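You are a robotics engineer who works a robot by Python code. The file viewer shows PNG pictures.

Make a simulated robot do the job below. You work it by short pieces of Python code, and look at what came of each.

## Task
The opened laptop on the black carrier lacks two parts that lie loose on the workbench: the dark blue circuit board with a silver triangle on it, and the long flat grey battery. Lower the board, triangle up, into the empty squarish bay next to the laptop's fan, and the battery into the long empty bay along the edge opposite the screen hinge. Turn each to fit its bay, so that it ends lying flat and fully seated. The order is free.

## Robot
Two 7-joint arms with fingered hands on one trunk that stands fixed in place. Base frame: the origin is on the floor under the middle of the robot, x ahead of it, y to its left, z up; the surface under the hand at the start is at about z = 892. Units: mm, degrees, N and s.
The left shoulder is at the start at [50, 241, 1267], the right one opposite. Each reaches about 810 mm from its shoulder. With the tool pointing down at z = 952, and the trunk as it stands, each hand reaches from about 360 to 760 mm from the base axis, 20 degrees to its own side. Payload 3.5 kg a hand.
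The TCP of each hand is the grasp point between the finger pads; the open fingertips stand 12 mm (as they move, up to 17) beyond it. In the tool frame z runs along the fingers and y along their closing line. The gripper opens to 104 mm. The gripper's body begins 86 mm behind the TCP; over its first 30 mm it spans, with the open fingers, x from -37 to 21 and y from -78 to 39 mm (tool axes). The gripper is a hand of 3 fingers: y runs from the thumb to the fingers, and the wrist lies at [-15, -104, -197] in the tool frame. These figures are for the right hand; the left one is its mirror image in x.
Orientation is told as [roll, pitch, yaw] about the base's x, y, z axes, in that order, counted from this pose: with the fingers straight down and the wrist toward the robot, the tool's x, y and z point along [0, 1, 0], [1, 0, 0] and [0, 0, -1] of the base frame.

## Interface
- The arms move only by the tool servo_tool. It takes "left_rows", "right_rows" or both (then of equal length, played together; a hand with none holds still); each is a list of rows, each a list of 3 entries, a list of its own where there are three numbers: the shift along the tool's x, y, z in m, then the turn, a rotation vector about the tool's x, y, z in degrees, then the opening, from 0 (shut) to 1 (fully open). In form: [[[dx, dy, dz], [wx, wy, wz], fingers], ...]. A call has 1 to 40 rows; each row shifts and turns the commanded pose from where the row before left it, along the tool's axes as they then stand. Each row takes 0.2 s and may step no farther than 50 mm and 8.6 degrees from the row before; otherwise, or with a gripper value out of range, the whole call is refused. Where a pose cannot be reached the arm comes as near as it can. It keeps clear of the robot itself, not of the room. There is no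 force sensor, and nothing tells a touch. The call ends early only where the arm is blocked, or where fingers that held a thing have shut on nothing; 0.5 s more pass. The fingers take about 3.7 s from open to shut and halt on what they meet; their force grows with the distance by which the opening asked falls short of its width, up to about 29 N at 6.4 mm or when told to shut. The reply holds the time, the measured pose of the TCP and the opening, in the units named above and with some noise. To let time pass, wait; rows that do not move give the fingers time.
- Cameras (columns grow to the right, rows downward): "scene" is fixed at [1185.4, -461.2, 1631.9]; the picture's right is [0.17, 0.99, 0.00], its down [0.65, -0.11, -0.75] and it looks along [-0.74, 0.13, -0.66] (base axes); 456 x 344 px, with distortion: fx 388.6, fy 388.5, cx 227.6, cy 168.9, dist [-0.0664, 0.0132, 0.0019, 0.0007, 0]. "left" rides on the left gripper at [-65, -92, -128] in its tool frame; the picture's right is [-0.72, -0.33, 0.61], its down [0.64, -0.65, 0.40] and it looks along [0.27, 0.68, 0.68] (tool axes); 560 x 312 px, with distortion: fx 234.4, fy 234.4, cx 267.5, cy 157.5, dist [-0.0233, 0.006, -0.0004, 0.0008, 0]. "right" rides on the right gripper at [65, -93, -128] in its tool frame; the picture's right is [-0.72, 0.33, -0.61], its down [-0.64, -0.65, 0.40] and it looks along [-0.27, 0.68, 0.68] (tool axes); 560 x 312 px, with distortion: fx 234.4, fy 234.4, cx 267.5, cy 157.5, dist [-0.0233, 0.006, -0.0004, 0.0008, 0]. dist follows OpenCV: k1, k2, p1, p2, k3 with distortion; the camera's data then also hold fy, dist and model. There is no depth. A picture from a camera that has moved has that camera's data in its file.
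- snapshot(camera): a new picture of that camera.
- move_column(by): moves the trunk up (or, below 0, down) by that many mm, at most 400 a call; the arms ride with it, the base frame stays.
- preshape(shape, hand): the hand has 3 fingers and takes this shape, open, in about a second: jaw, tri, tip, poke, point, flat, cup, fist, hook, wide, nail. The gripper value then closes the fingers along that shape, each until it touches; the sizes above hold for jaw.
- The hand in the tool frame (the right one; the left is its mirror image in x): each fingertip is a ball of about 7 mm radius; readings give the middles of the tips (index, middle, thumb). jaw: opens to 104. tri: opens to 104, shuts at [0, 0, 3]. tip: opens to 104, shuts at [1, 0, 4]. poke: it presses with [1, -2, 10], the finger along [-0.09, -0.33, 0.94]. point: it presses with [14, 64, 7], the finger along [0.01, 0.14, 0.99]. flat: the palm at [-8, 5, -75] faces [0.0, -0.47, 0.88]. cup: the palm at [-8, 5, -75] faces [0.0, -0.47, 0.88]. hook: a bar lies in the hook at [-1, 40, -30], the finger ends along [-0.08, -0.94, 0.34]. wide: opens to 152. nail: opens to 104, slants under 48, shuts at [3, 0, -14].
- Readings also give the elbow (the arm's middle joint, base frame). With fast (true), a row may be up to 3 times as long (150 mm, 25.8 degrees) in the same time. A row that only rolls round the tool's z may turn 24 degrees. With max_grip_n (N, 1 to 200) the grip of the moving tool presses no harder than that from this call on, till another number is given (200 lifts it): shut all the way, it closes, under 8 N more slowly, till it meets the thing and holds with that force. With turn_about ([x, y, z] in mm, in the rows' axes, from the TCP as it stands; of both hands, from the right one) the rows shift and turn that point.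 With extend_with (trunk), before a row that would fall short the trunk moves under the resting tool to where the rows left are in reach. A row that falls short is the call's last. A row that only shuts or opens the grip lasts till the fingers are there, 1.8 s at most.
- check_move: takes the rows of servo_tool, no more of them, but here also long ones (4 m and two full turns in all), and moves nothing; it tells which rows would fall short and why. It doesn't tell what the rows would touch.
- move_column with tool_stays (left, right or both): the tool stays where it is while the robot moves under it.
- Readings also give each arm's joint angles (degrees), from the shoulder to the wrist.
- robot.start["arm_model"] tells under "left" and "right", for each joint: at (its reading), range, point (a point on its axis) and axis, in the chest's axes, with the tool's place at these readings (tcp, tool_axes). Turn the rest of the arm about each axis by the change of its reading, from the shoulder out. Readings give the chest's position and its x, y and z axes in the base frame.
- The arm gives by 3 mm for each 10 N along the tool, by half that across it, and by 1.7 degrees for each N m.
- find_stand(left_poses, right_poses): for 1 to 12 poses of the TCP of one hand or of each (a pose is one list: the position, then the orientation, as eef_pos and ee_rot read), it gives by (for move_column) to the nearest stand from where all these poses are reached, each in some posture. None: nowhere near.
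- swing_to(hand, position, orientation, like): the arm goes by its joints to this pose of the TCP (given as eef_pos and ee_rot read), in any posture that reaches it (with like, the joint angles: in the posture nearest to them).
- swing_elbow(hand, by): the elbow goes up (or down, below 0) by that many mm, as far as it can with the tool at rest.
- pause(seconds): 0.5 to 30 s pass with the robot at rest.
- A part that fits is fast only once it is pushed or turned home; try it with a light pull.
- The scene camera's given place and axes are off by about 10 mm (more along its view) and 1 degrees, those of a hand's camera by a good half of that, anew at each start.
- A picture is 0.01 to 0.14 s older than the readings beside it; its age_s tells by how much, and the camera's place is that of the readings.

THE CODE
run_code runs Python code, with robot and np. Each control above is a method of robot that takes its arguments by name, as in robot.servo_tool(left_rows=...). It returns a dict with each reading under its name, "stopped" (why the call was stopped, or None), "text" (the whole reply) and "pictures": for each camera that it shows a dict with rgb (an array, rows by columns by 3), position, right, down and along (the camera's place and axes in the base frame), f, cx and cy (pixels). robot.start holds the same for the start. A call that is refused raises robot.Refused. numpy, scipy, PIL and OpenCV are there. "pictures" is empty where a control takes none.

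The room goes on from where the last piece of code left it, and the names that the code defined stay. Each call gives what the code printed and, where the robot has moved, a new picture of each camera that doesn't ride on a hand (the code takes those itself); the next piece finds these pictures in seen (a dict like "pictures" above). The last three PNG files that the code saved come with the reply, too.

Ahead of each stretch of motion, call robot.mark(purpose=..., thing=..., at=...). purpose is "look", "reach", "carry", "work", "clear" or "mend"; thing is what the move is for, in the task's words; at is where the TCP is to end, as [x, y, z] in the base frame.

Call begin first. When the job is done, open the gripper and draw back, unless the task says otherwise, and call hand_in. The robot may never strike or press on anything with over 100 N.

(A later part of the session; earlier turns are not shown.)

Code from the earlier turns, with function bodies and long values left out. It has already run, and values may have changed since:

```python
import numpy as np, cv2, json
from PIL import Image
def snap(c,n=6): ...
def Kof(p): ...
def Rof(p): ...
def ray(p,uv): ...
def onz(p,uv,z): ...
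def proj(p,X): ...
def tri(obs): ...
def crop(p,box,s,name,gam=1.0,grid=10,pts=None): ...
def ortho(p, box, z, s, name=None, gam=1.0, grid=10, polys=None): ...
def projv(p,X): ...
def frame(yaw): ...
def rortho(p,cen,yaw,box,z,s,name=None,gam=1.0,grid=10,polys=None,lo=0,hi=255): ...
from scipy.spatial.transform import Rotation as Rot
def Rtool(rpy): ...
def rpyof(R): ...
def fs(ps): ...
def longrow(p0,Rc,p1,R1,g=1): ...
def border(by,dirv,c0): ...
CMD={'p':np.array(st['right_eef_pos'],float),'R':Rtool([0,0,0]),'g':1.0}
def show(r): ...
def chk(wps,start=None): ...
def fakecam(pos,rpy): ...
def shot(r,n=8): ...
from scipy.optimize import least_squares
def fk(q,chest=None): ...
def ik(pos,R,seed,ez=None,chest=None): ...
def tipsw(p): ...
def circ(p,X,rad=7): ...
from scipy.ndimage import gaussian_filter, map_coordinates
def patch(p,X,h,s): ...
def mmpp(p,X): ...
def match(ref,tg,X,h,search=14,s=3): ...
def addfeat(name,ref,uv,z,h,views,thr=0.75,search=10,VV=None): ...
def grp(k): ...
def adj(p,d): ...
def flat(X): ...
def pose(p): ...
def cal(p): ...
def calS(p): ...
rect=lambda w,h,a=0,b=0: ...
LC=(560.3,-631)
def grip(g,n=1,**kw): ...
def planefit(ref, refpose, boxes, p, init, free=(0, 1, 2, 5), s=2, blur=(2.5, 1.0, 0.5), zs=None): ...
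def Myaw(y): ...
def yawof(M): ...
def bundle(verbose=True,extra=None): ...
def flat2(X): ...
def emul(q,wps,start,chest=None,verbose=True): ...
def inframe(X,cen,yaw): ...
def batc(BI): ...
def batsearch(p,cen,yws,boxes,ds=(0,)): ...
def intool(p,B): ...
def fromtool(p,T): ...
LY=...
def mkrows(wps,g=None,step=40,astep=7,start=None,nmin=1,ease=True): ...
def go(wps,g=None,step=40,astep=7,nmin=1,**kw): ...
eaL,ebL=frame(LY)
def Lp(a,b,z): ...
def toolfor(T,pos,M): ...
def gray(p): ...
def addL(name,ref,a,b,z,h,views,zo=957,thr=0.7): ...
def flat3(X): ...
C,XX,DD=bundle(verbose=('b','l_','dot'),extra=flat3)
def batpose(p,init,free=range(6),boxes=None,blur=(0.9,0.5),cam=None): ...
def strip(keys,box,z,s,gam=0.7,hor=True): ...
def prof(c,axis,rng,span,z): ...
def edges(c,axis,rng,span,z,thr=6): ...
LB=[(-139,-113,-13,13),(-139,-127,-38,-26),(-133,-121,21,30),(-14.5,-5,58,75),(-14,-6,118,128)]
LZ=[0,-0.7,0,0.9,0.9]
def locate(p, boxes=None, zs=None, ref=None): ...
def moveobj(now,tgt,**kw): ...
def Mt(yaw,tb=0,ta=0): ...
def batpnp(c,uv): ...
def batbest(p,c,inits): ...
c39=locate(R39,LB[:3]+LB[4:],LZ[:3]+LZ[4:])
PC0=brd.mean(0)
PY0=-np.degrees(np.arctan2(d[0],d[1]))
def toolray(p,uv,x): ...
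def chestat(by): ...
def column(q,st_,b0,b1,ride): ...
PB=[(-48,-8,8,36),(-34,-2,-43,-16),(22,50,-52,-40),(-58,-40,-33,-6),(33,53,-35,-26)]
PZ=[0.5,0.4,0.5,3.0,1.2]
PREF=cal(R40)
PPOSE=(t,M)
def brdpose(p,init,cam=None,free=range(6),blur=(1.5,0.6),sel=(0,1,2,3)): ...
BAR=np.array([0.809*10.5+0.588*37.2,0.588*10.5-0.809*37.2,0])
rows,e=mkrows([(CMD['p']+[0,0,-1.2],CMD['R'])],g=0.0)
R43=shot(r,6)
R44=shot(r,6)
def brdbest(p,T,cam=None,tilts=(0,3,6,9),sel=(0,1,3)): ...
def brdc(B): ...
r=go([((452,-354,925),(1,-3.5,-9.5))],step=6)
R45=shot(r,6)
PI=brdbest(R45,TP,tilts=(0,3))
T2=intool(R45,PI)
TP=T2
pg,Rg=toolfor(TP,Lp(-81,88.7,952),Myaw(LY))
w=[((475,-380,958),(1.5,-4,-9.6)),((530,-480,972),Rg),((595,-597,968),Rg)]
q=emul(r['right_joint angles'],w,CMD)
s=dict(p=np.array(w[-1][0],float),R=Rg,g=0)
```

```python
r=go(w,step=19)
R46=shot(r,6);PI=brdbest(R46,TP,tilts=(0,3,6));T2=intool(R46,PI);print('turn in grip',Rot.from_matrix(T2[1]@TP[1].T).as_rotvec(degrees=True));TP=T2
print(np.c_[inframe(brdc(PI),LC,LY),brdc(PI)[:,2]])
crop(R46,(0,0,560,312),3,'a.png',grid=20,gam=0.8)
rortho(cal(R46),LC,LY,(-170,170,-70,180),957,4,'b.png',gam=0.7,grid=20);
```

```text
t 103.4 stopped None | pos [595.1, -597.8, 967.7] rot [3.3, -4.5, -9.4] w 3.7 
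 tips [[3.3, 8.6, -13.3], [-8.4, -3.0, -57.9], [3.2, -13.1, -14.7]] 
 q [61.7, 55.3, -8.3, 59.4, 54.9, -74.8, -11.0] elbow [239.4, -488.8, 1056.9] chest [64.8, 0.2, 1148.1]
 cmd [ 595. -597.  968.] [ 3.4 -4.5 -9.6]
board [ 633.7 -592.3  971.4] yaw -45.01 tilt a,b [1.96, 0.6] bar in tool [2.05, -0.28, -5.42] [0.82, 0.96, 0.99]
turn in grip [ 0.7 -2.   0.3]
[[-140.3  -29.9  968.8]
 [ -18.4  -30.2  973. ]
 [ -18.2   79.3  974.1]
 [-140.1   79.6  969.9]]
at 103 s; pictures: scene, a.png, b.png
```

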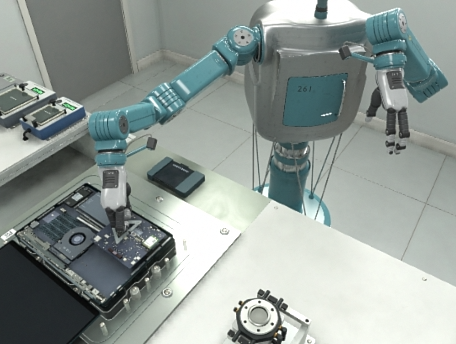

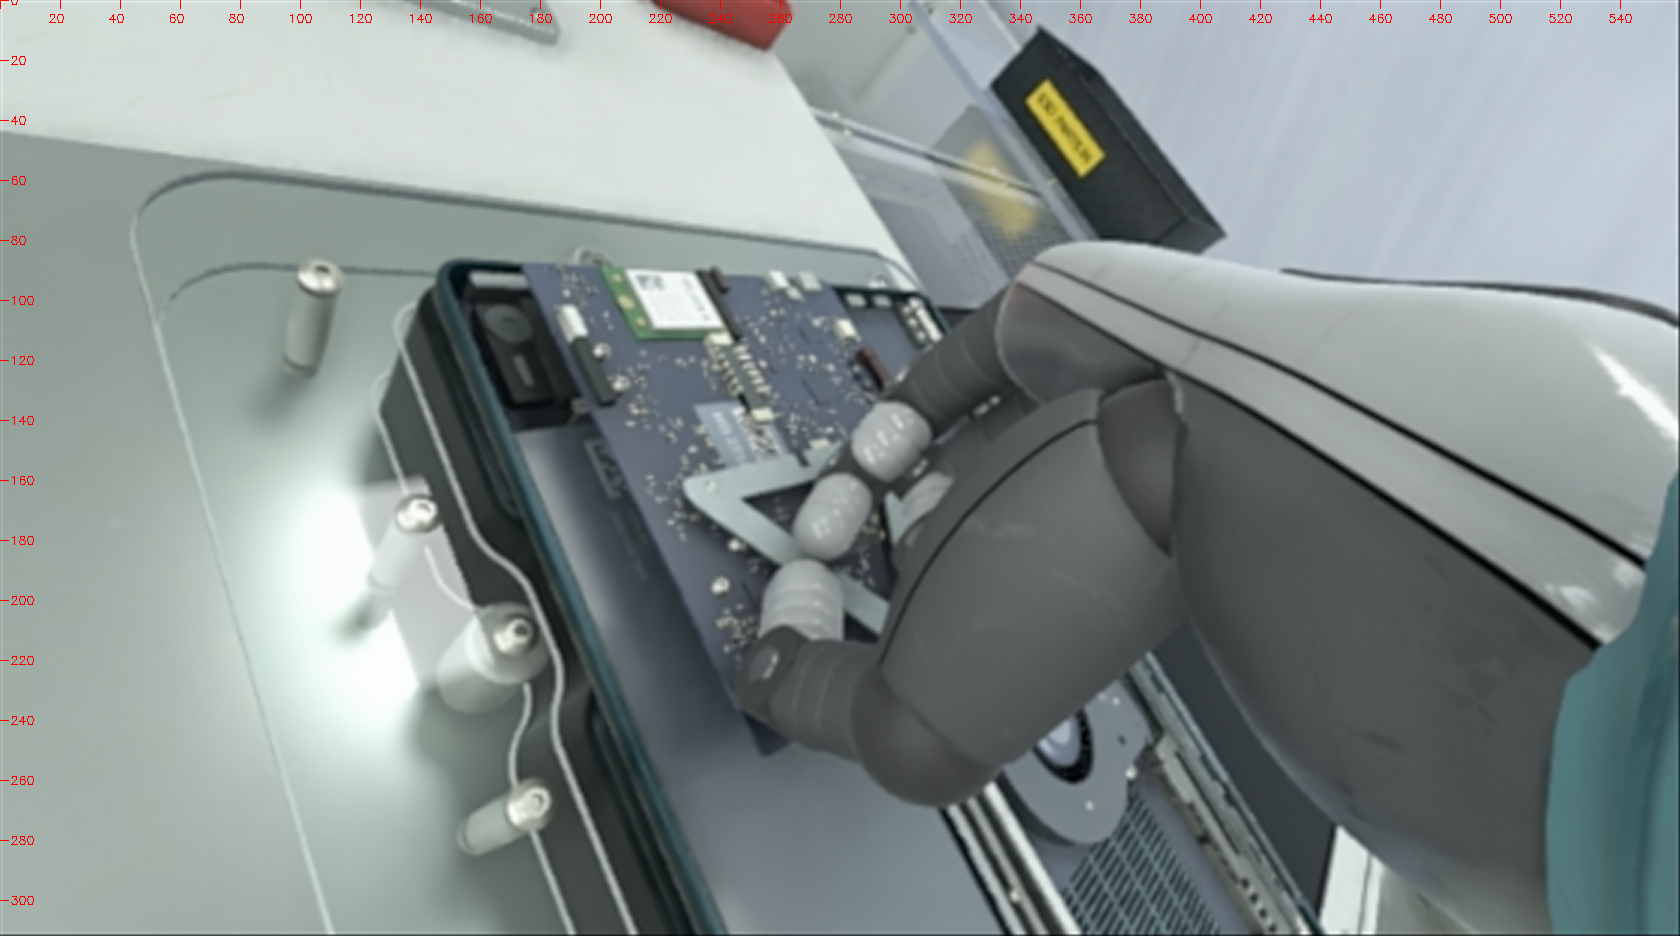

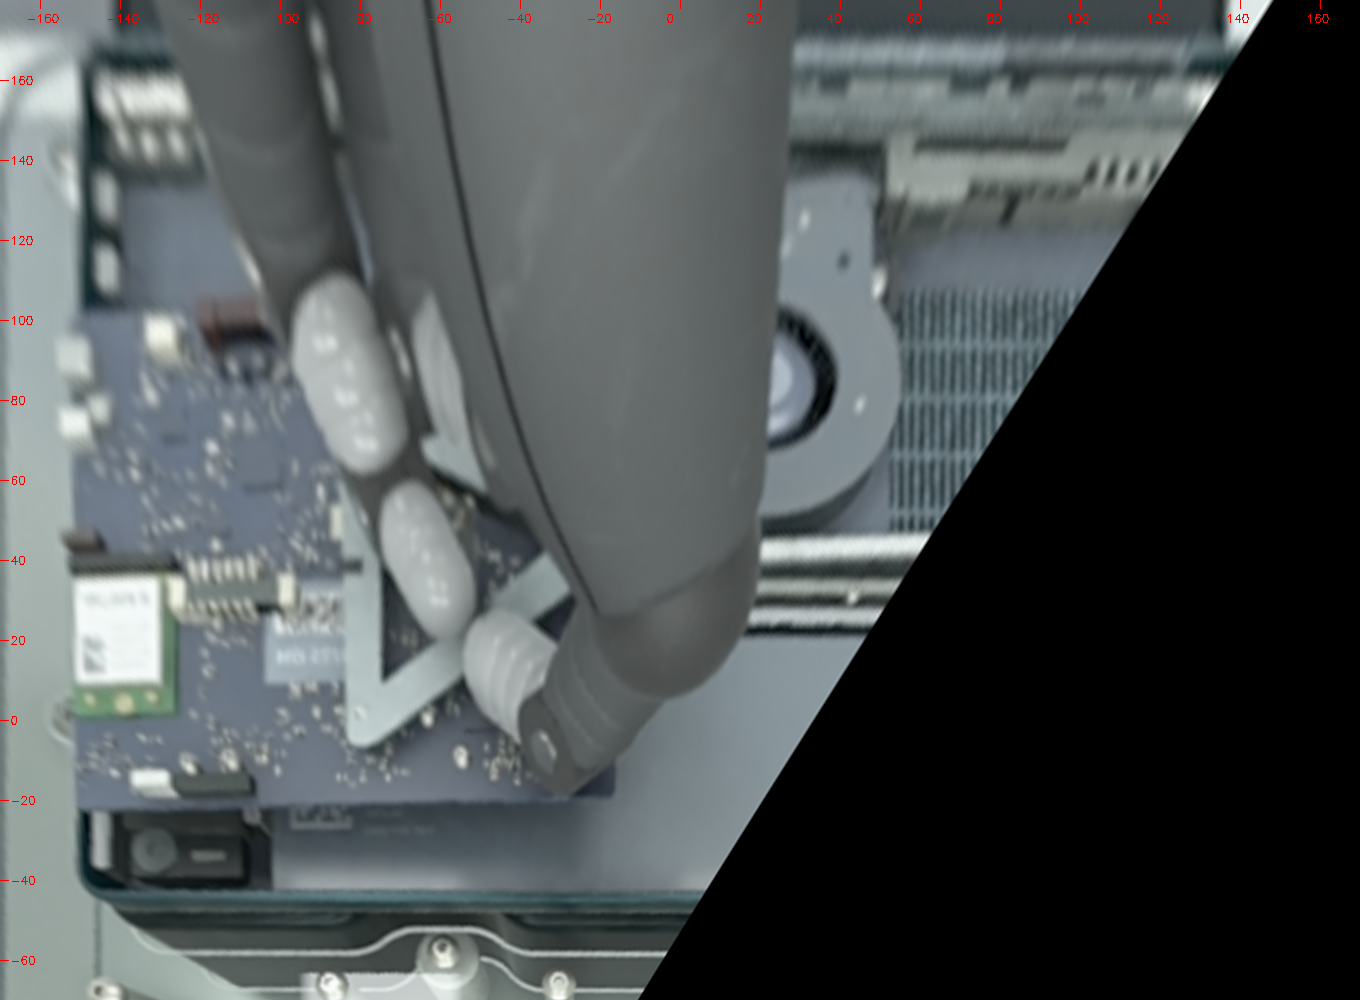

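```python
r=robot.move_column(by=-100,tool_stays='right');show(r);print(r['left_eef_pos'])
CH=(np.array(r['chest position']),r['chest axes'])
R47=shot(r,6);PI=brdbest(R47,TP,tilts=(0,3,6));T2=intool(R47,PI);print('turn in grip',Rot.from_matrix(T2[1]@TP[1].T).as_rotvec(degrees=True));TP=T2
print(np.c_[inframe(brdc(PI),LC,LY),brdc(PI)[:,2]],pose(R47)[0])
if r['stopped'] is None and r['right_gripper_width']>2.5:
    CMD.update(p=(np.array(r['right_eef_pos'])+pose(R47)[0])/2,R=Rtool(r['right_ee_rot']))
    PIc=(PI[0]+CMD['p']-pose(R47)[0],PI[1])
    r=moveobj(PIc,(Lp(-81,88.5,966),Mt(LY,0,0)),step=12,astep=2)
    R48=shot(r,8);S48=snap('scene',8);PI=brdbest(R48,TP,tilts=(0,3,6));T2=intool(R48,PI);print('turn in grip',Rot.from_matrix(T2[1]@TP[1].T).as_rotvec(degrees=True));TP=T2
    c48=locate(R48,LB[:3],LZ[:3]);PI=brdpose(R48,(PI[0]+c48['position']-cal(R48)['position'],PI[1]),cam=c48,sel=(0,1,3))
    print(np.c_[inframe(brdc(PI),LC,LY),brdc(PI)[:,2]])
    crop(R48,(0,0,560,312),3,'a.png',grid=20,gam=0.8)
    rortho(c48,LC,LY,(-170,170,-70,180),957,4,'b.png',gam=0.7,grid=20)
    rortho(calS(S48),LC,LY,(-170,30,-0,180),PI[0][2],6,'c.png',gam=0.7,grid=20,polys=[inframe(brdc(PI),LC,LY)])
```

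```text
t 105.6 stopped None | pos [594.0, -596.8, 967.9] rot [3.3, -4.5, -9.4] w 3.7 
 tips [[3.3, 8.6, -13.3], [-8.4, -3.0, -57.9], [3.2, -13.1, -14.7]] 
 q [77.3, 60.4, -7.8, 66.5, 55.7, -89.4, -7.5] elbow [270.8, -501.5, 994.2] chest [103.1, 0.6, 1047.3]
[566.9, -20.5, 1032.2]
board [ 633.2 -592.2  973.1] yaw -45.45 tilt a,b [2.79, 1.18] bar in tool [2.13, -0.03, -5.07] [0.85, 0.96, 0.99]
turn in grip [ 0.1 -0.9  0.3]
[[-140.4  -29.8  969. ]
 [ -18.6  -31.1  974.9]
 [ -17.5   78.3  977.2]
 [-139.4   79.6  971.2]] [ 595.  -598.2  968.9]
t 108.3 stopped None | pos [641.4, -642.4, 958.7] rot [6.2, -5.2, -9.0] w 3.7 
 tips [[3.3, 8.6, -13.3], [-8.4, -3.0, -57.9], [3.2, -13.1, -14.7]] 
 q [116.7, 47.0, -15.9, 7.6, 38.6, -73.2, -36.1] elbow [327.6, -457.4, 1101.7] chest [104.2, 0.3, 1045.7]
 cmd [ 642.  -642.3  960.8] [ 6.3 -5.2 -9.1]
board [ 681.  -637.1  963.5] yaw -45.07 tilt a,b [0.67, 1.04] bar in tool [1.79, 1.23, -3.67] [0.84, 0.96, 0.99]
turn in grip [-0.4 -1.1  0.1]
camera shift [1.32, -0.35, 0.99] [0.99, 0.98, 0.98]
board [ 681.7 -637.1  964.6] yaw -45.06 tilt a,b [0.75, 0.93] bar in tool [1.96, 2.0, -4.75] [0.82, 0.95, 0.99]
[[-142.5   35.7  962.9]
 [ -20.5   35.4  964.5]
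 [ -20.2  144.9  966.3]
 [-142.2  145.2  964.7]]
at 108 s; pictures: scene, a.png, b.png, c.png
```

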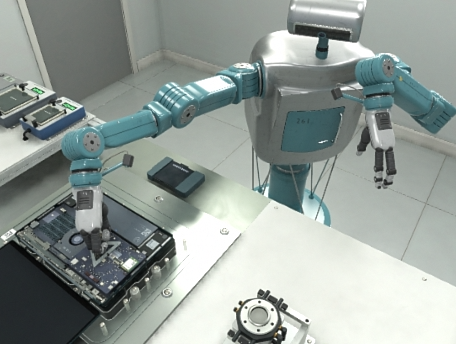

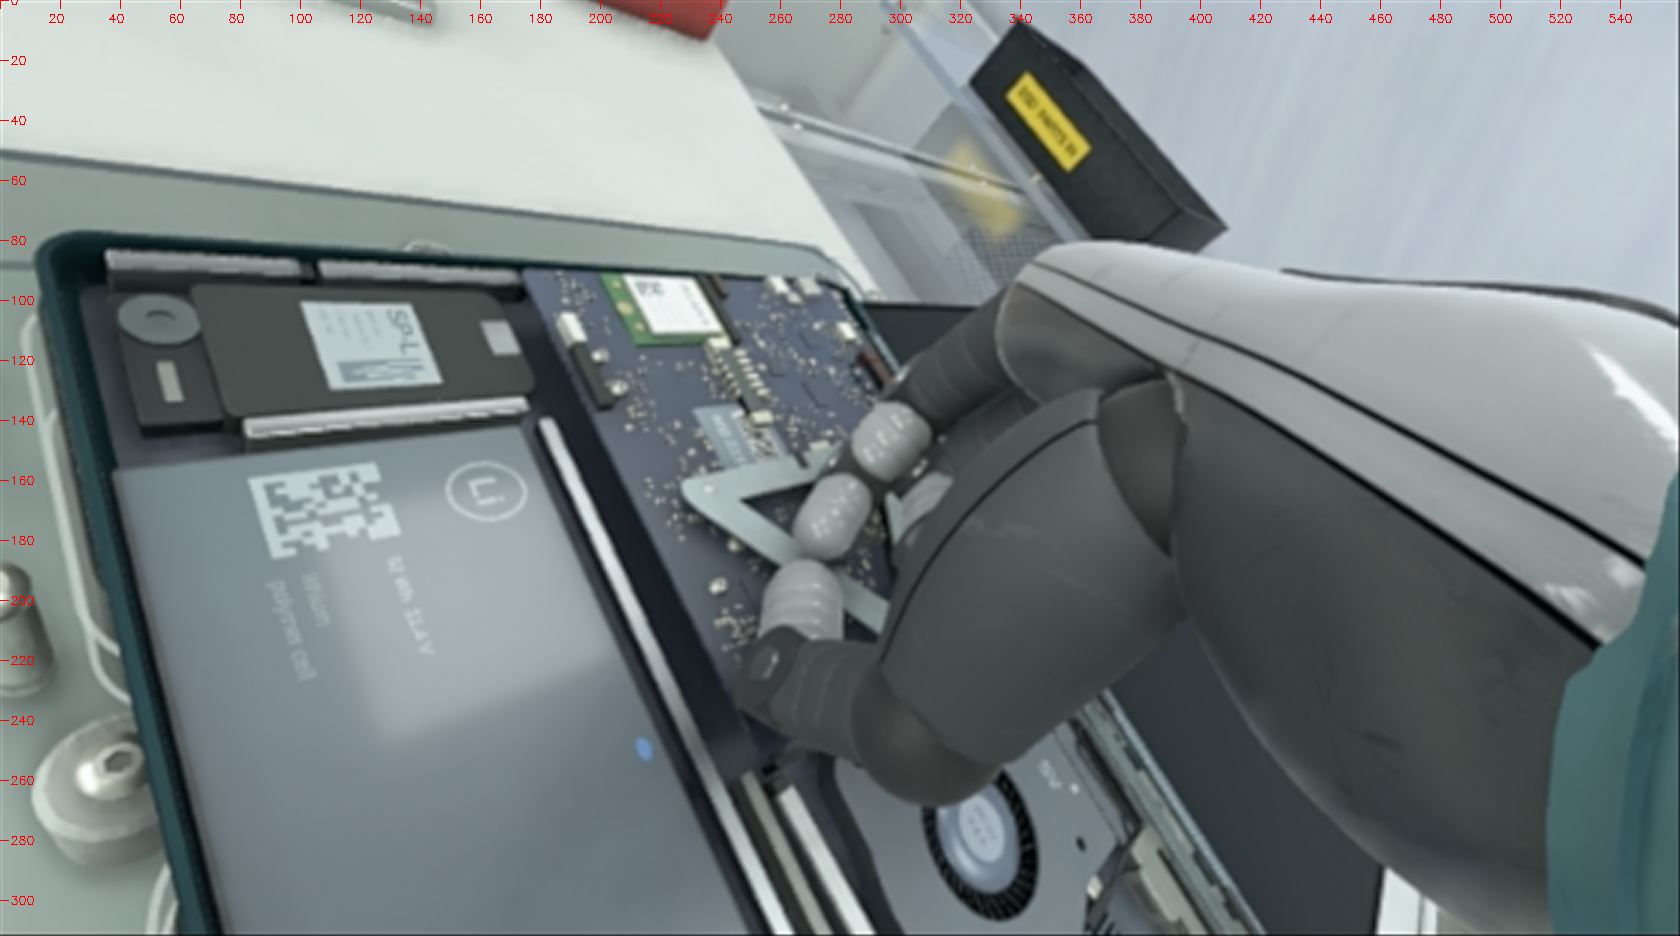

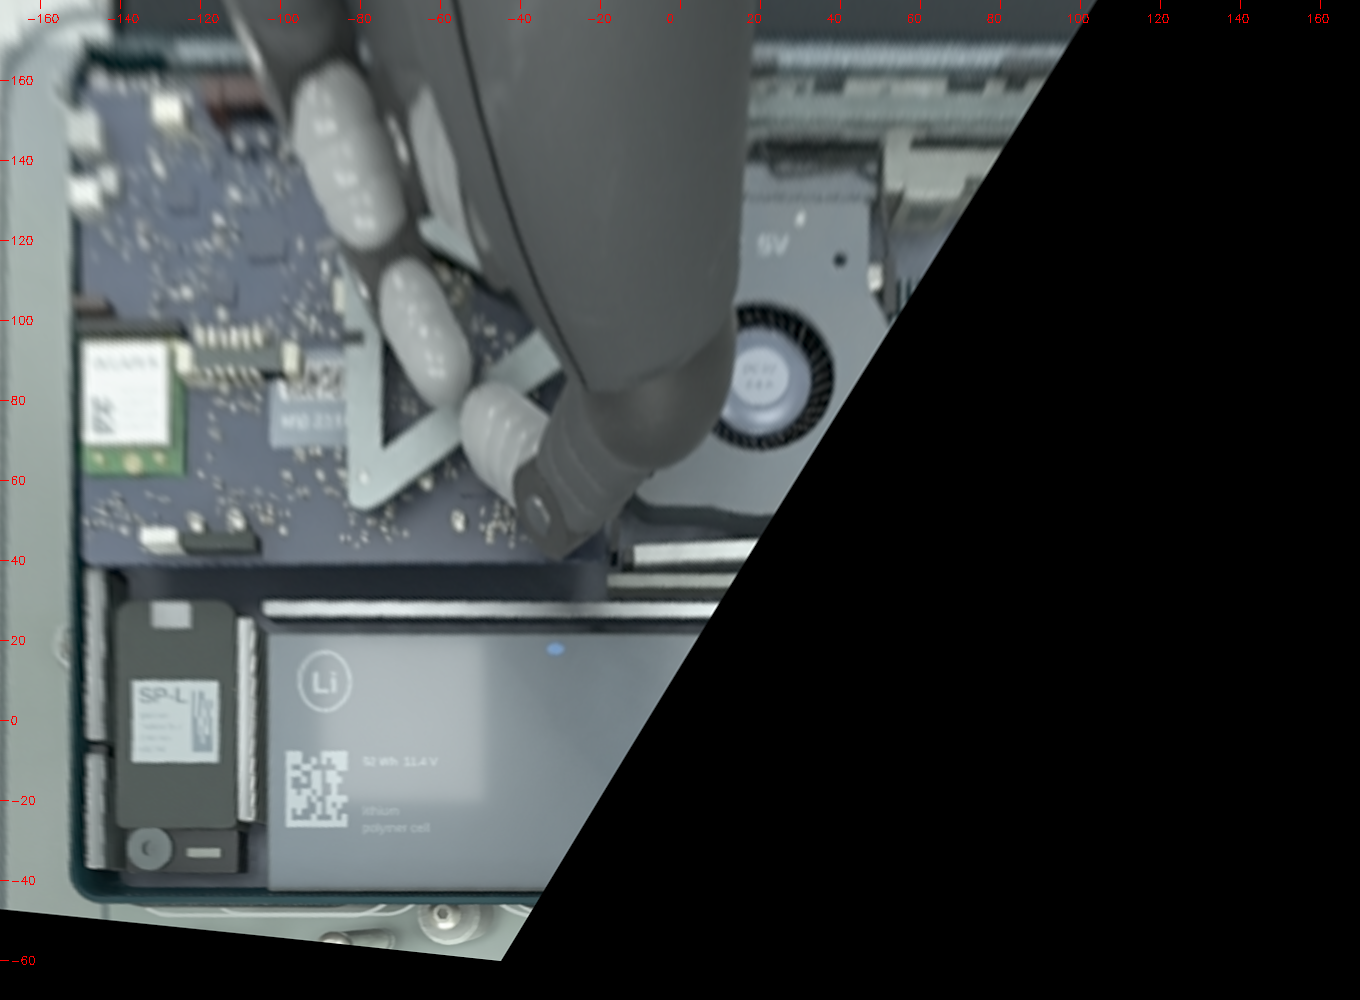

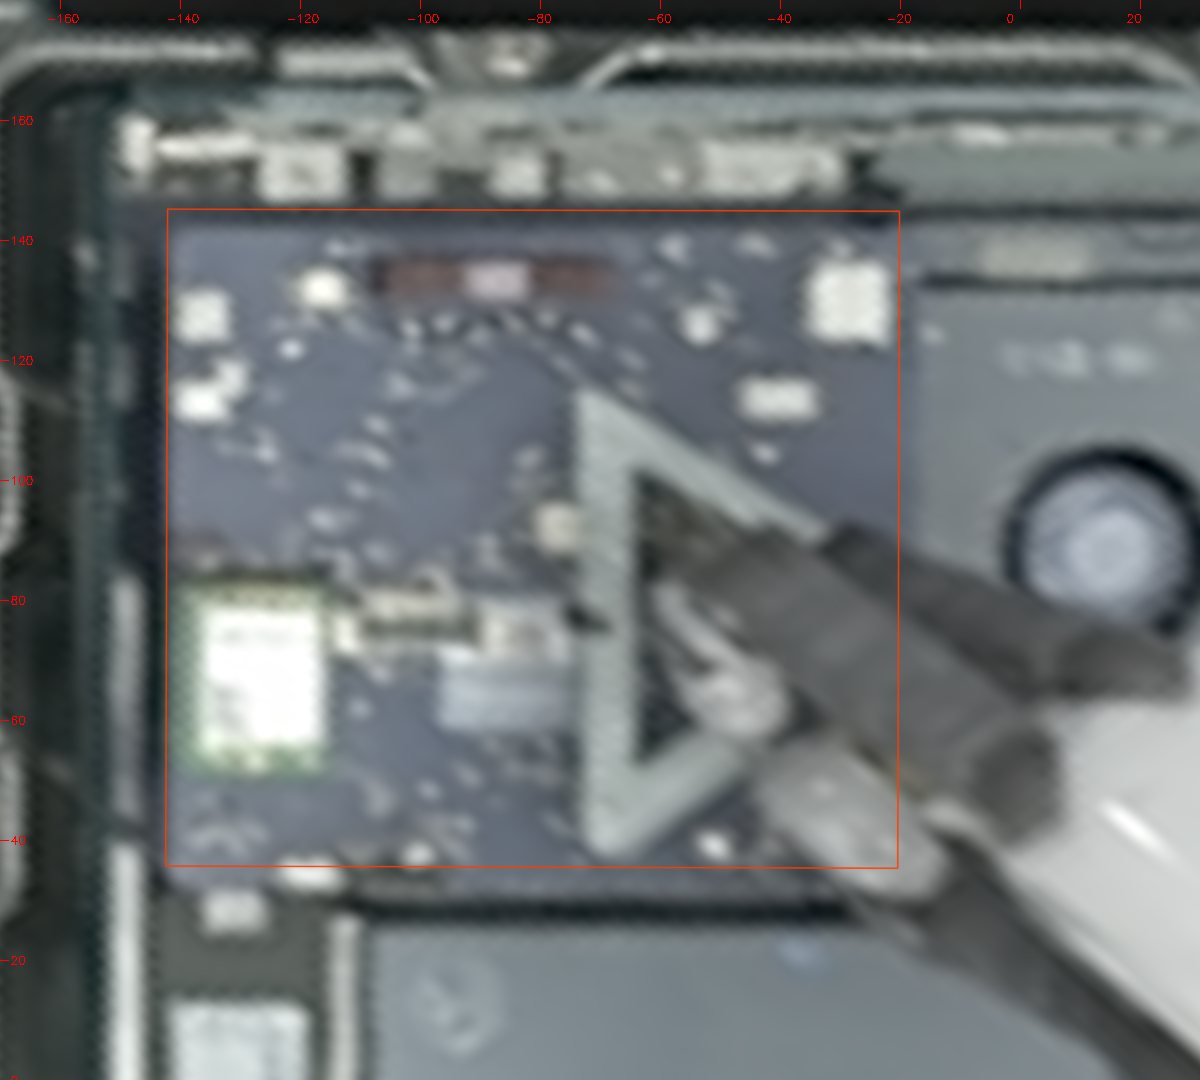

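```python
r=go([(CMD['p']+[0,0,-14.3]-0.5*ebL,CMD['R'])],step=3.5)
R49=shot(r,8);S49=snap('scene',8);PI=brdbest(R49,TP,tilts=(-2,0,3));T2=intool(R49,PI);print('turn in grip',Rot.from_matrix(T2[1]@TP[1].T).as_rotvec(degrees=True));TP=T2
c49=locate(R49,LB[:3],LZ[:3]);PI=brdpose(R49,(PI[0]+c49['position']-cal(R49)['position'],PI[1]),cam=c49,sel=(0,1,3))
print(np.c_[inframe(brdc(PI),LC,LY),brdc(PI)[:,2]])
crop(R49,(100,50,400,312),5,'a.png',grid=20,gam=0.7)
rortho(c49,LC,LY,(-170,30,0,180),951.8,6,'b.png',gam=0.7,grid=20,polys=[inframe(brdc(PI),LC,LY)])
rortho(calS(S49),LC,LY,(-170,30,0,180),951.8,6,'c.png',gam=0.7,grid=20,polys=[inframe(brdc(PI),LC,LY)]);
```

```text
t 110.0 stopped None | pos [641.7, -642.6, 952.0] rot [6.3, -5.7, -8.8] w 4.3 
 tips [[3.9, 7.3, -13.8], [-9.0, -3.8, -58.8], [3.2, -13.1, -14.7]] 
 q [106.8, 49.2, -13.3, 20.4, 42.7, -77.0, -31.7] elbow [325.8, -466.5, 1065.6] chest [104.1, 1.0, 1046.0]
 cmd [ 641.7 -642.   946.5] [ 6.3 -5.2 -9.1]
board [ 687.  -639.5  956.6] yaw -50.09 tilt a,b [-3.61, 4.74] bar in tool [1.34, 4.16, -0.47] [0.66, 0.97, 0.99]
turn in grip [-5.7  0.3  4.4]
camera shift [0.66, 0.52, -0.52] [0.99, 0.97, 0.99]
board [ 684.7 -639.3  957.5] yaw -50.12 tilt a,b [-3.38, 4.34] bar in tool [1.39, 1.87, -1.86] [0.65, 0.96, 0.99]
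[[-147.6   44.8  957. ]
 [ -26.2   34.3  949.8]
 [ -16.3  143.   958.1]
 [-137.6  153.6  965.2]]
at 110 s; pictures: scene, a.png, b.png, c.png
```

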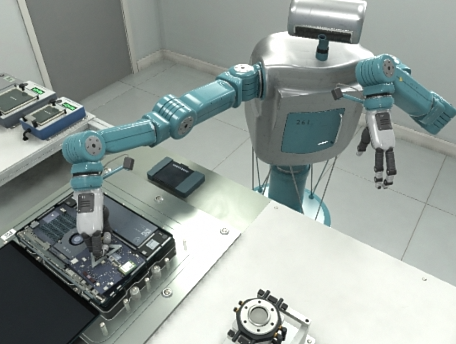

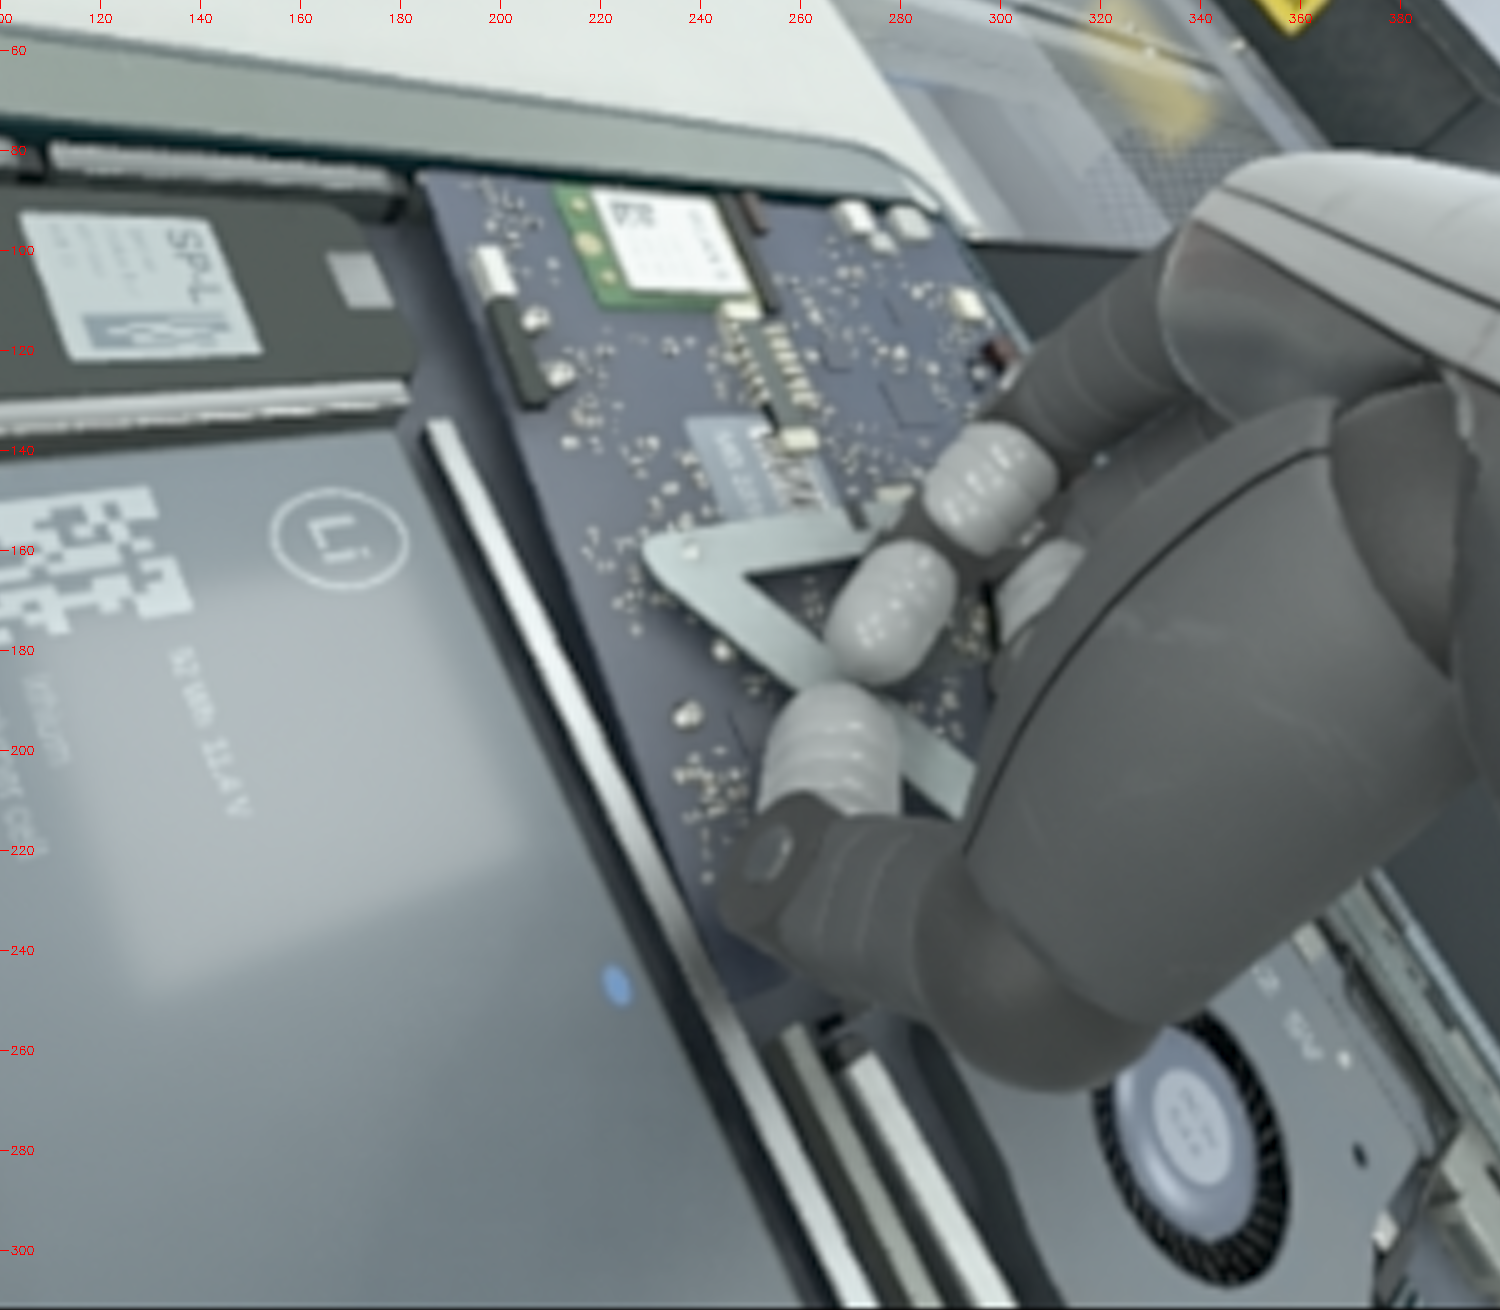

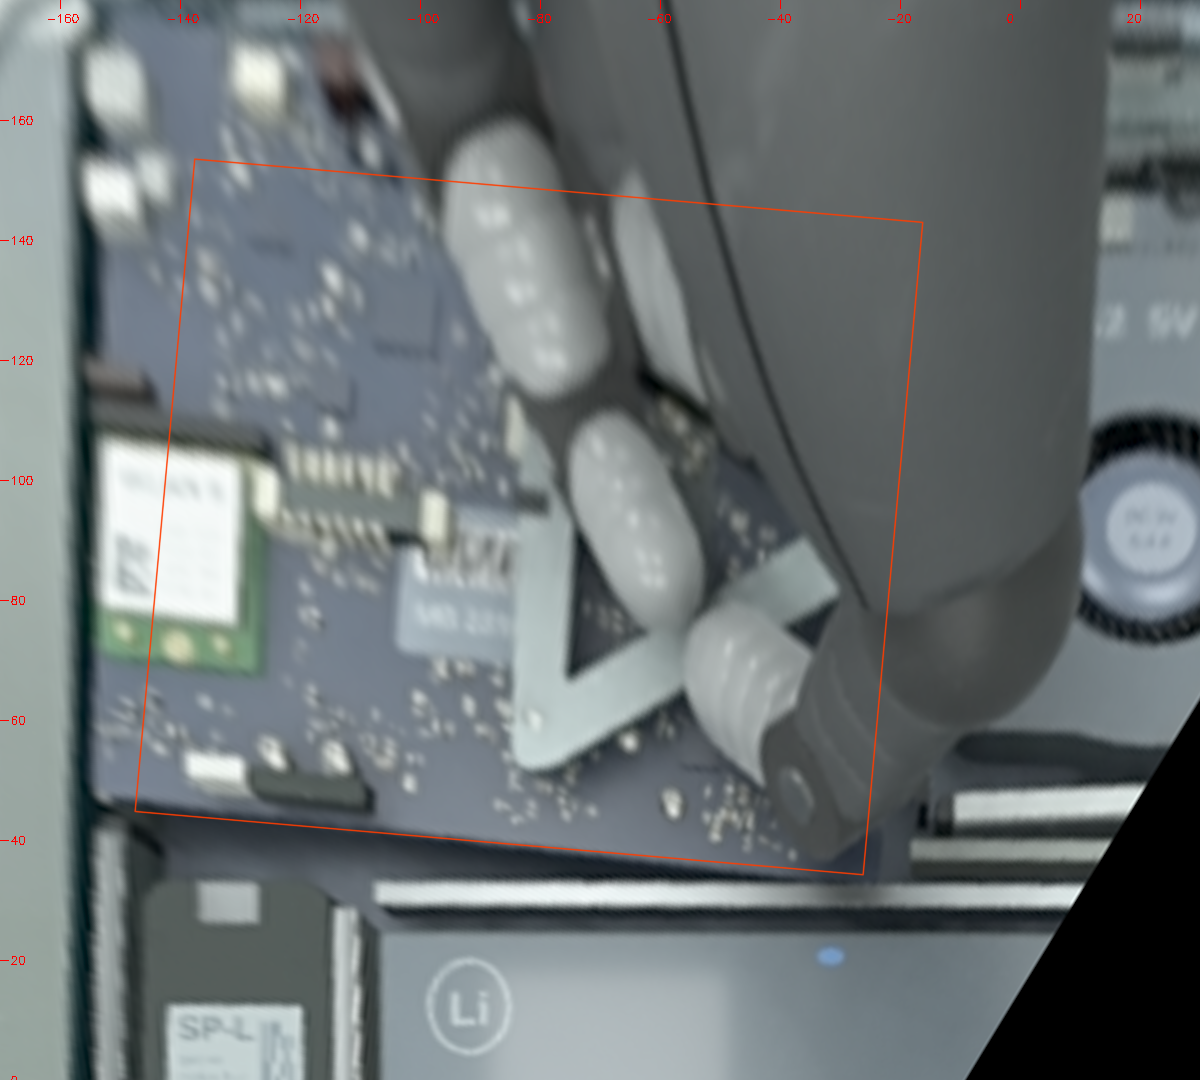

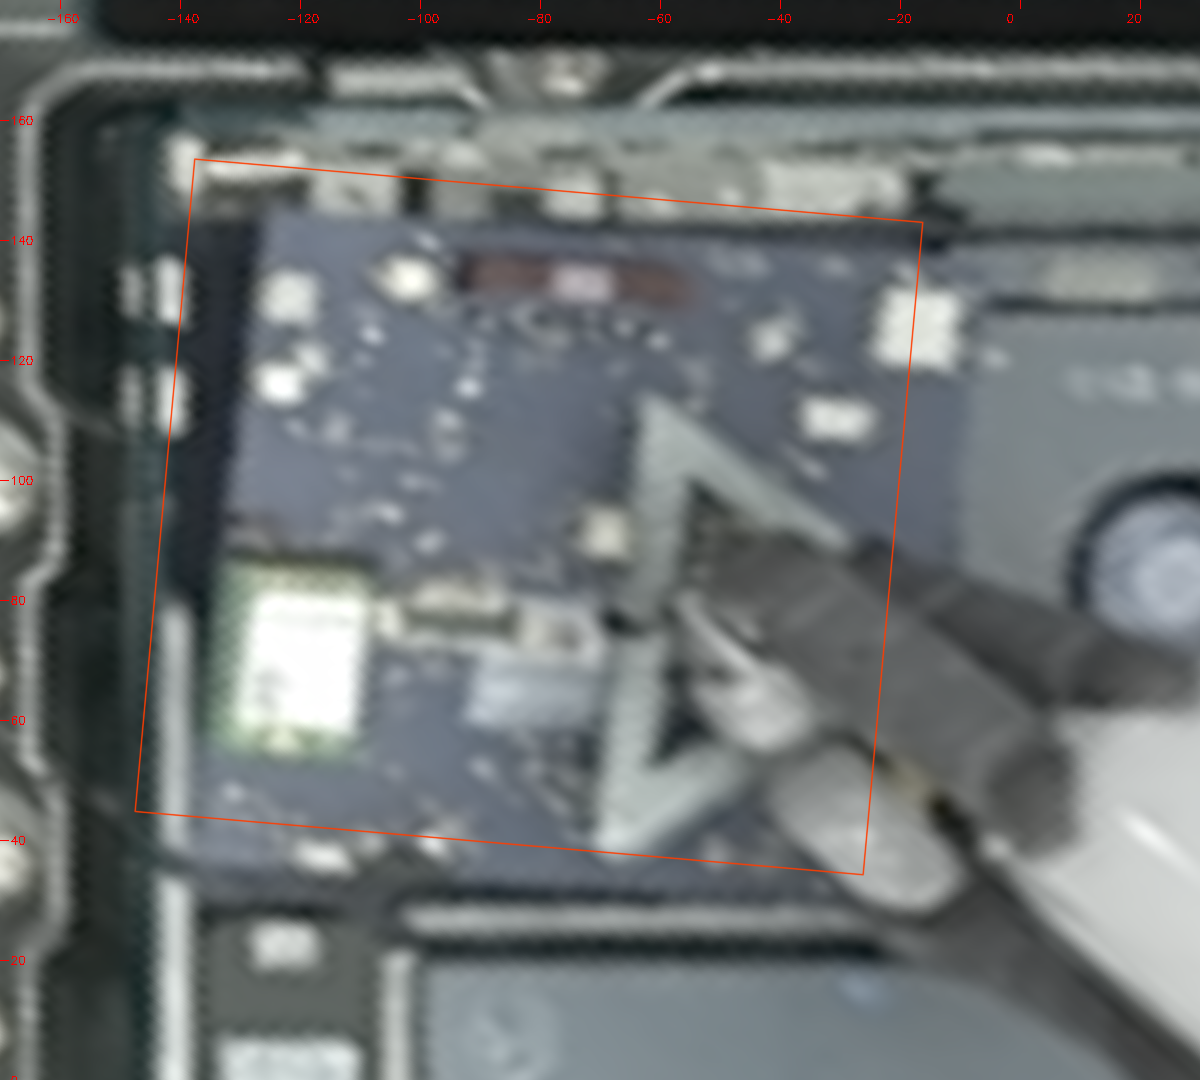

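```python
PBH=[((-48,-8,8,36),0.5),((-34,-2,-43,-16),0.4),((12,45,-53,-41),0.5),((-58,-40,-33,-6),3.0),((-60,-46,-52,-38),0.4)]
PBS=[((-57,-38,-33,-5),3.0),((39,57,36,53),3.0),((28,45,21,34),2.5),((-45,-33,41,51),2.6),((-20,-4,44,53),3),((16,29,35,46),3),((-59,-48,24,48),2.5)]
def multifit(items,init,blurs=(1.5,0.6),prior=None):
    def mk(boxes):
        out=[]
        for (a0,a1,b0,b1),z in boxes:
            aa,bb=np.meshgrid(np.arange(a0,a1,0.7),np.arange(b0,b1,0.7));q=np.c_[aa.ravel(),bb.ravel(),np.full(aa.size,z)]
            A=np.c_[np.ones(len(q)),q[:,:2]];out.append((q,A,np.linalg.pinv(A)))
        return out
    def samp(c,g,t,M,pts):
        o=[]
        for q,A,Ai in pts:
            u,v=projv(c,t+q@M.T);x=map_coordinates(g,[v,u],order=1,mode='nearest');x=x-A@(Ai@x);o.append(x/np.linalg.norm(x))
        return o
    P=lambda x:(init[0]+x[:3],init[1]@Rot.from_rotvec(x[3:],degrees=True).as_matrix())
    x=np.zeros(6);PT=[mk(it[3]) for it in items]
    for bl in blurs:
        G=[gaussian_filter(gray(it[2]).astype(float),bl) for it in items]
        T=[samp(it[0],gaussian_filter(gray(it[0]).astype(float),bl),*it[1],pt) for it,pt in zip(items,PT)]
        def f(x):
            e=[a-b for it,g,pt,tt in zip(items,G,PT,T) for a,b in zip(samp(it[2],g,*P(x),pt),tt)]
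            return np.concatenate(e)
        J=lambda x:np.array([(f(x+0.05*e)-f(x-0.05*e))/0.1 for e in np.eye(6)]).T
        x=least_squares(f,x,jac=J,max_nfev=25).x
    sc=[round(float(a@b),2) for it,g,pt,tt in zip(items,G,PT,T) for a,b in zip(samp(it[2],g,*P(x),pt),tt)]
    return (*P(x),sc)
def brd2(p,cam,S,init,hs=None,ss=None):
    t,M,sc=multifit([(PREF,PPOSE,cam,hs or PBH),(C['S'],(PC0,Myaw(PY0)),dict(C['S'],rgb=S['rgb'],hp=gray(S)),ss or PBS)],init)
    tt,R=pose(p);tt=tt+cam['position']-cal(p)['position'];B=(t,M)
    print('board',inframe(t,LC,LY)[0],round(t[2],1),'yaw',round(yawof(M),2),'tilt',np.degrees(np.arcsin(M[2,:2])).round(2).tolist(),'bar in tool',(R.T@(t+M@BAR-tt)).round(1).tolist(),'tcp',inframe(tt,LC,LY)[0],round(tt[2],1),sc)
    print('  ',np.c_[inframe(brdc(B),LC,LY),brdc(B)[:,2]].round(1).tolist());return B
P48=brd2(R48,c48,S48,(Lp(-81,88.8,966),Mt(LY,0.9,0.7)))
P49=brd2(R49,c49,S49,(PI[0]+[-1.5,0.5,2],PI[1]))
o=[rortho(c,LC,LY,(-160,-125,20,165),z,8,gam=0.7,grid=10) for c,z in [(c39,950.2),(c39,958),(C['R36'],958),(C['R30'],958),(C['S'],958)]]
Image.fromarray(np.hstack(o)).save('a.png')
o=[rortho(c,LC,LY,(-35,0,20,165),z,8,gam=0.7,grid=10) for c,z in [(c39,950.2),(c39,957),(C['R35'],957),(C['R2'],957),(C['S'],957)]]
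Image.fromarray(np.hstack(o)).save('b.png')
```

```text
board [-80.7  88.7] 965.8 yaw -44.73 tilt [0.88, 0.34] bar in tool [2.3, -0.8, -5.9] tcp [-49.8  66.9] 960.1 [0.77, 0.94, 0.77, 0.93, 0.57, 0.96, 0.97, 0.88, 0.86, 0.9, 0.87, 0.75]
   [[-141.6, 33.8, 964.6], [-19.6, 34.1, 966.4], [-19.9, 143.6, 967.1], [-141.9, 143.3, 965.2]]
board [-79.8  90.5] 960.7 yaw -50.17 tilt [-2.44, 3.52] bar in tool [2.5, -1.1, -6.5] tcp [-51.4  66.5] 951.3 [0.57, 0.96, 0.85, 0.97, 0.63, 0.97, 0.98, 0.96, 0.92, 0.95, 0.94, 0.78]
   [[-145.5, 41.5, 959.9], [-24.1, 30.7, 954.7], [-14.1, 139.5, 961.4], [-135.5, 150.4, 966.6]]
at 110 s; pictures: a.png, b.png
```

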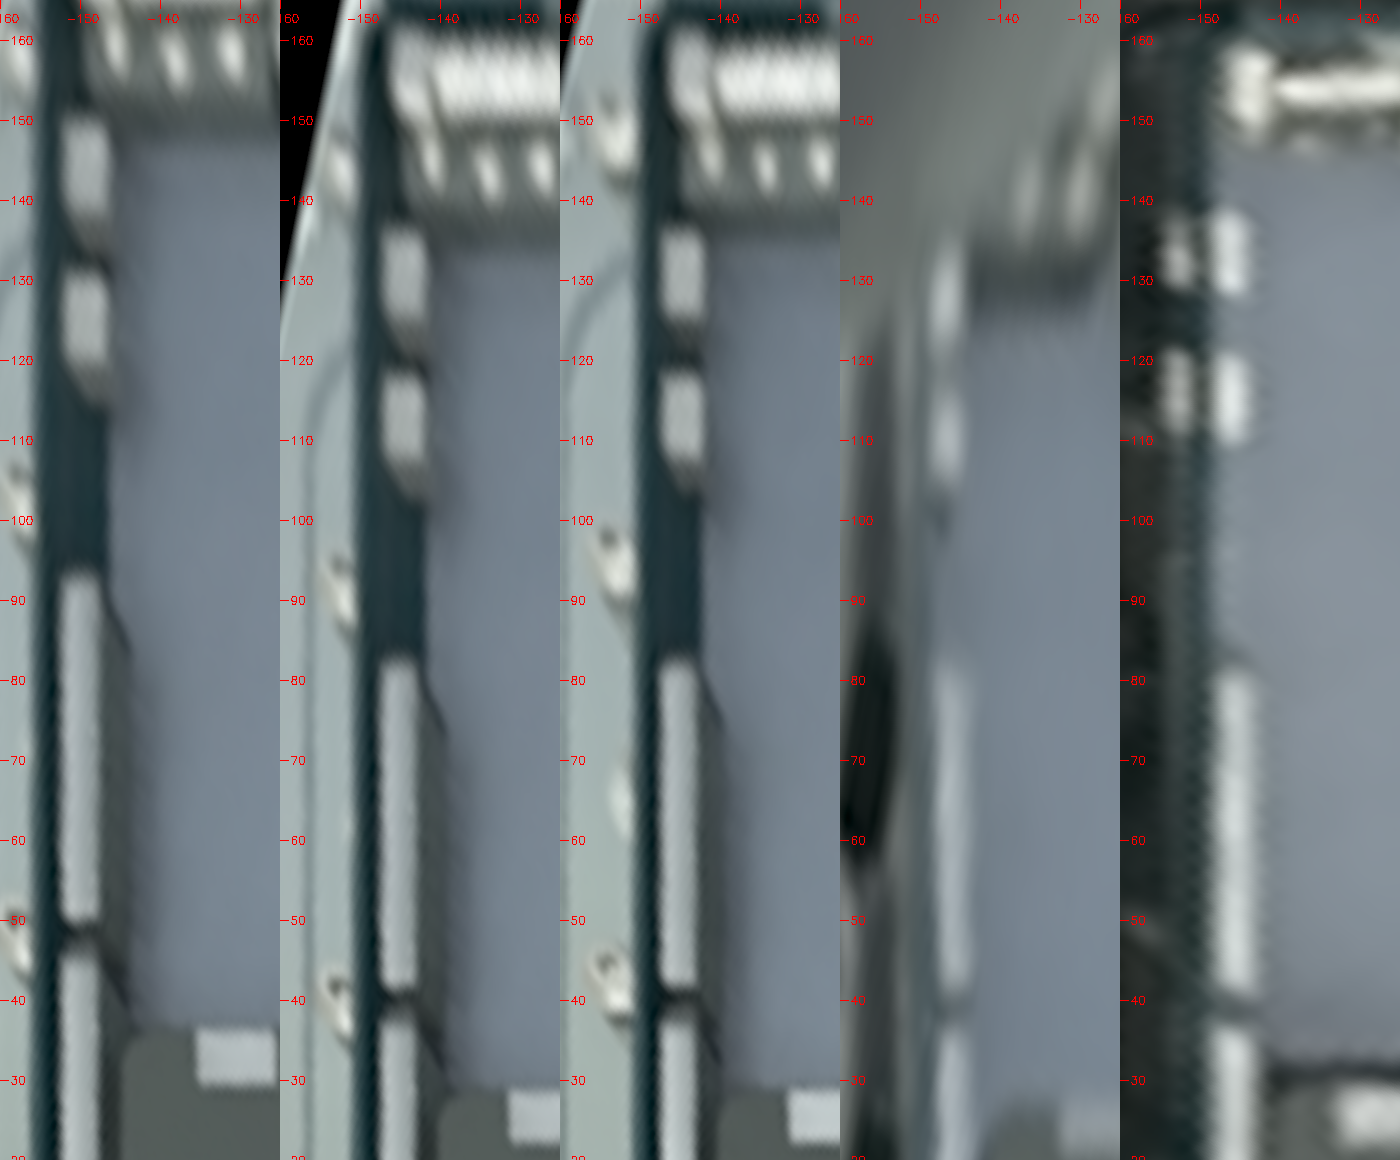

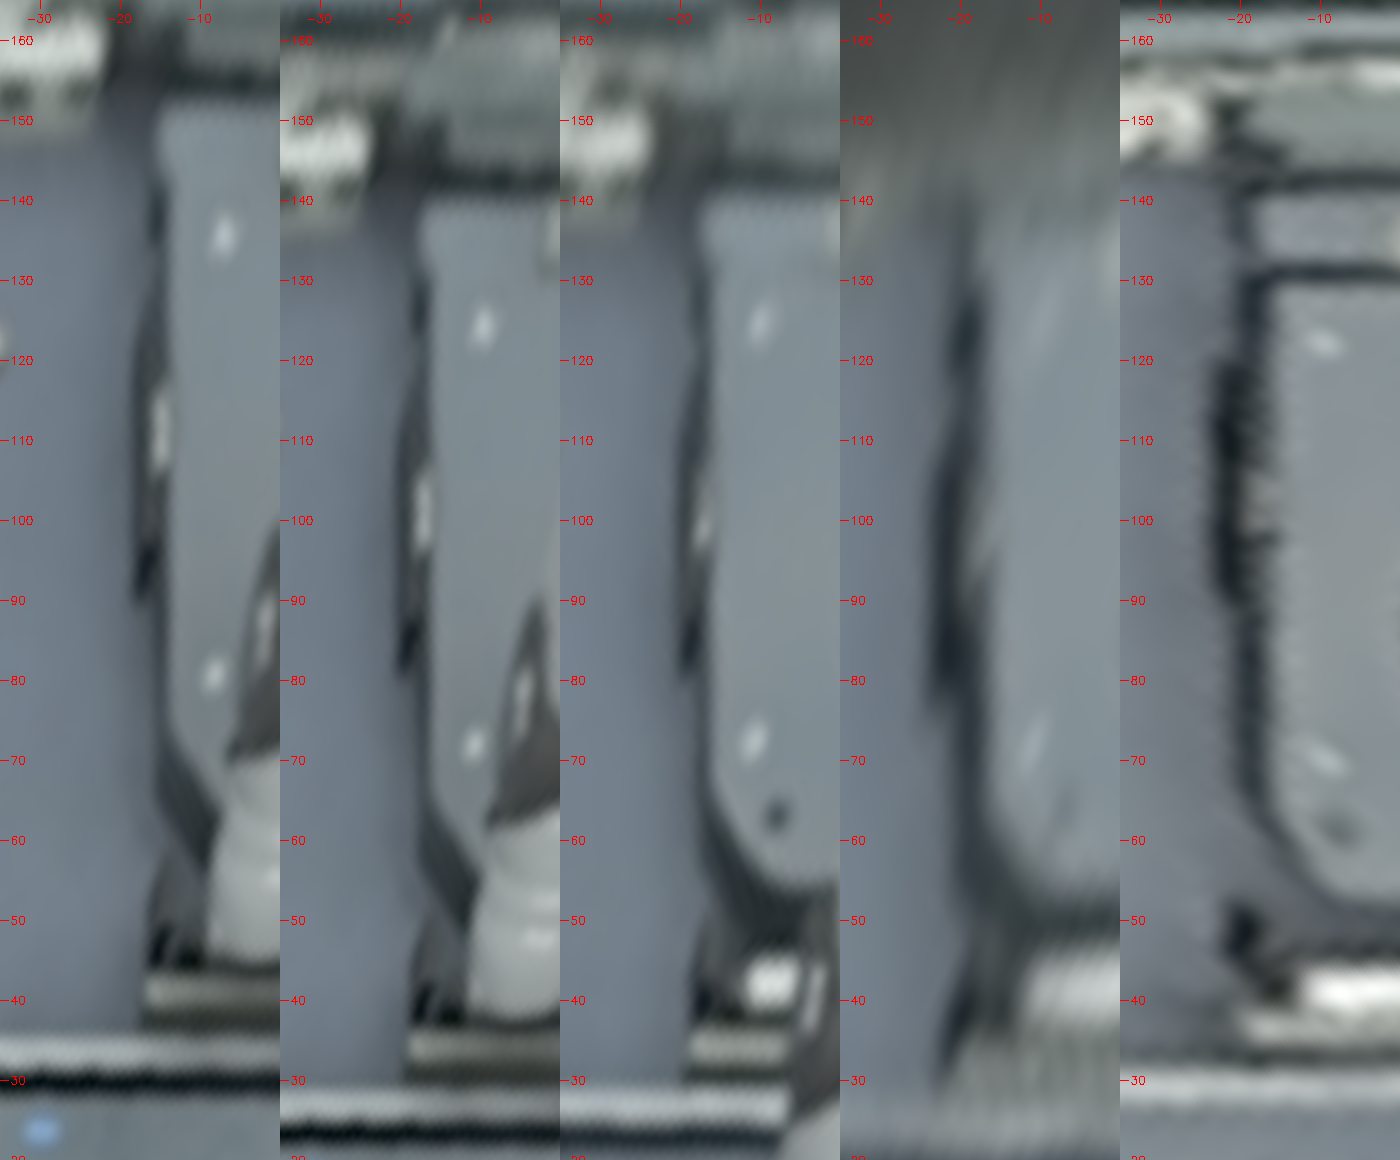

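```python
import inspect
R50=shot(r,10);S50=snap('scene',10);c50=locate(R50,LB[:3],LZ[:3]);P50=brd2(R50,c50,S50,P49)
crop(R50,(0,0,560,312),2.2,'a.png',gam=0.7,grid=50)
rortho(c50,LC,LY,(-175,20,10,175),957,5,'b.png',gam=0.6,polys=[inframe(brdc(P50),LC,LY)])
rortho(calS(S50),LC,LY,(-175,20,10,175),957,5,'c.png',gam=0.6,polys=[inframe(brdc(P50),LC,LY)])
print(eaL,ebL)
```

```text
camera shift [0.66, 0.52, -0.52] [0.99, 0.97, 0.99]
board [-79.8  90.5] 960.7 yaw -50.17 tilt [-2.44, 3.52] bar in tool [2.5, -1.1, -6.5] tcp [-51.4  66.5] 951.3 [0.57, 0.96, 0.85, 0.97, 0.63, 0.97, 0.98, 0.96, 0.92, 0.95, 0.94, 0.78]
   [[-145.5, 41.5, 959.9], [-24.1, 30.7, 954.7], [-14.1, 139.5, 961.4], [-135.5, 150.4, 966.6]]
[-0.7 -0.7  0. ] [ 0.7 -0.7  0. ]
at 110 s; pictures: a.png, b.png, c.png
```

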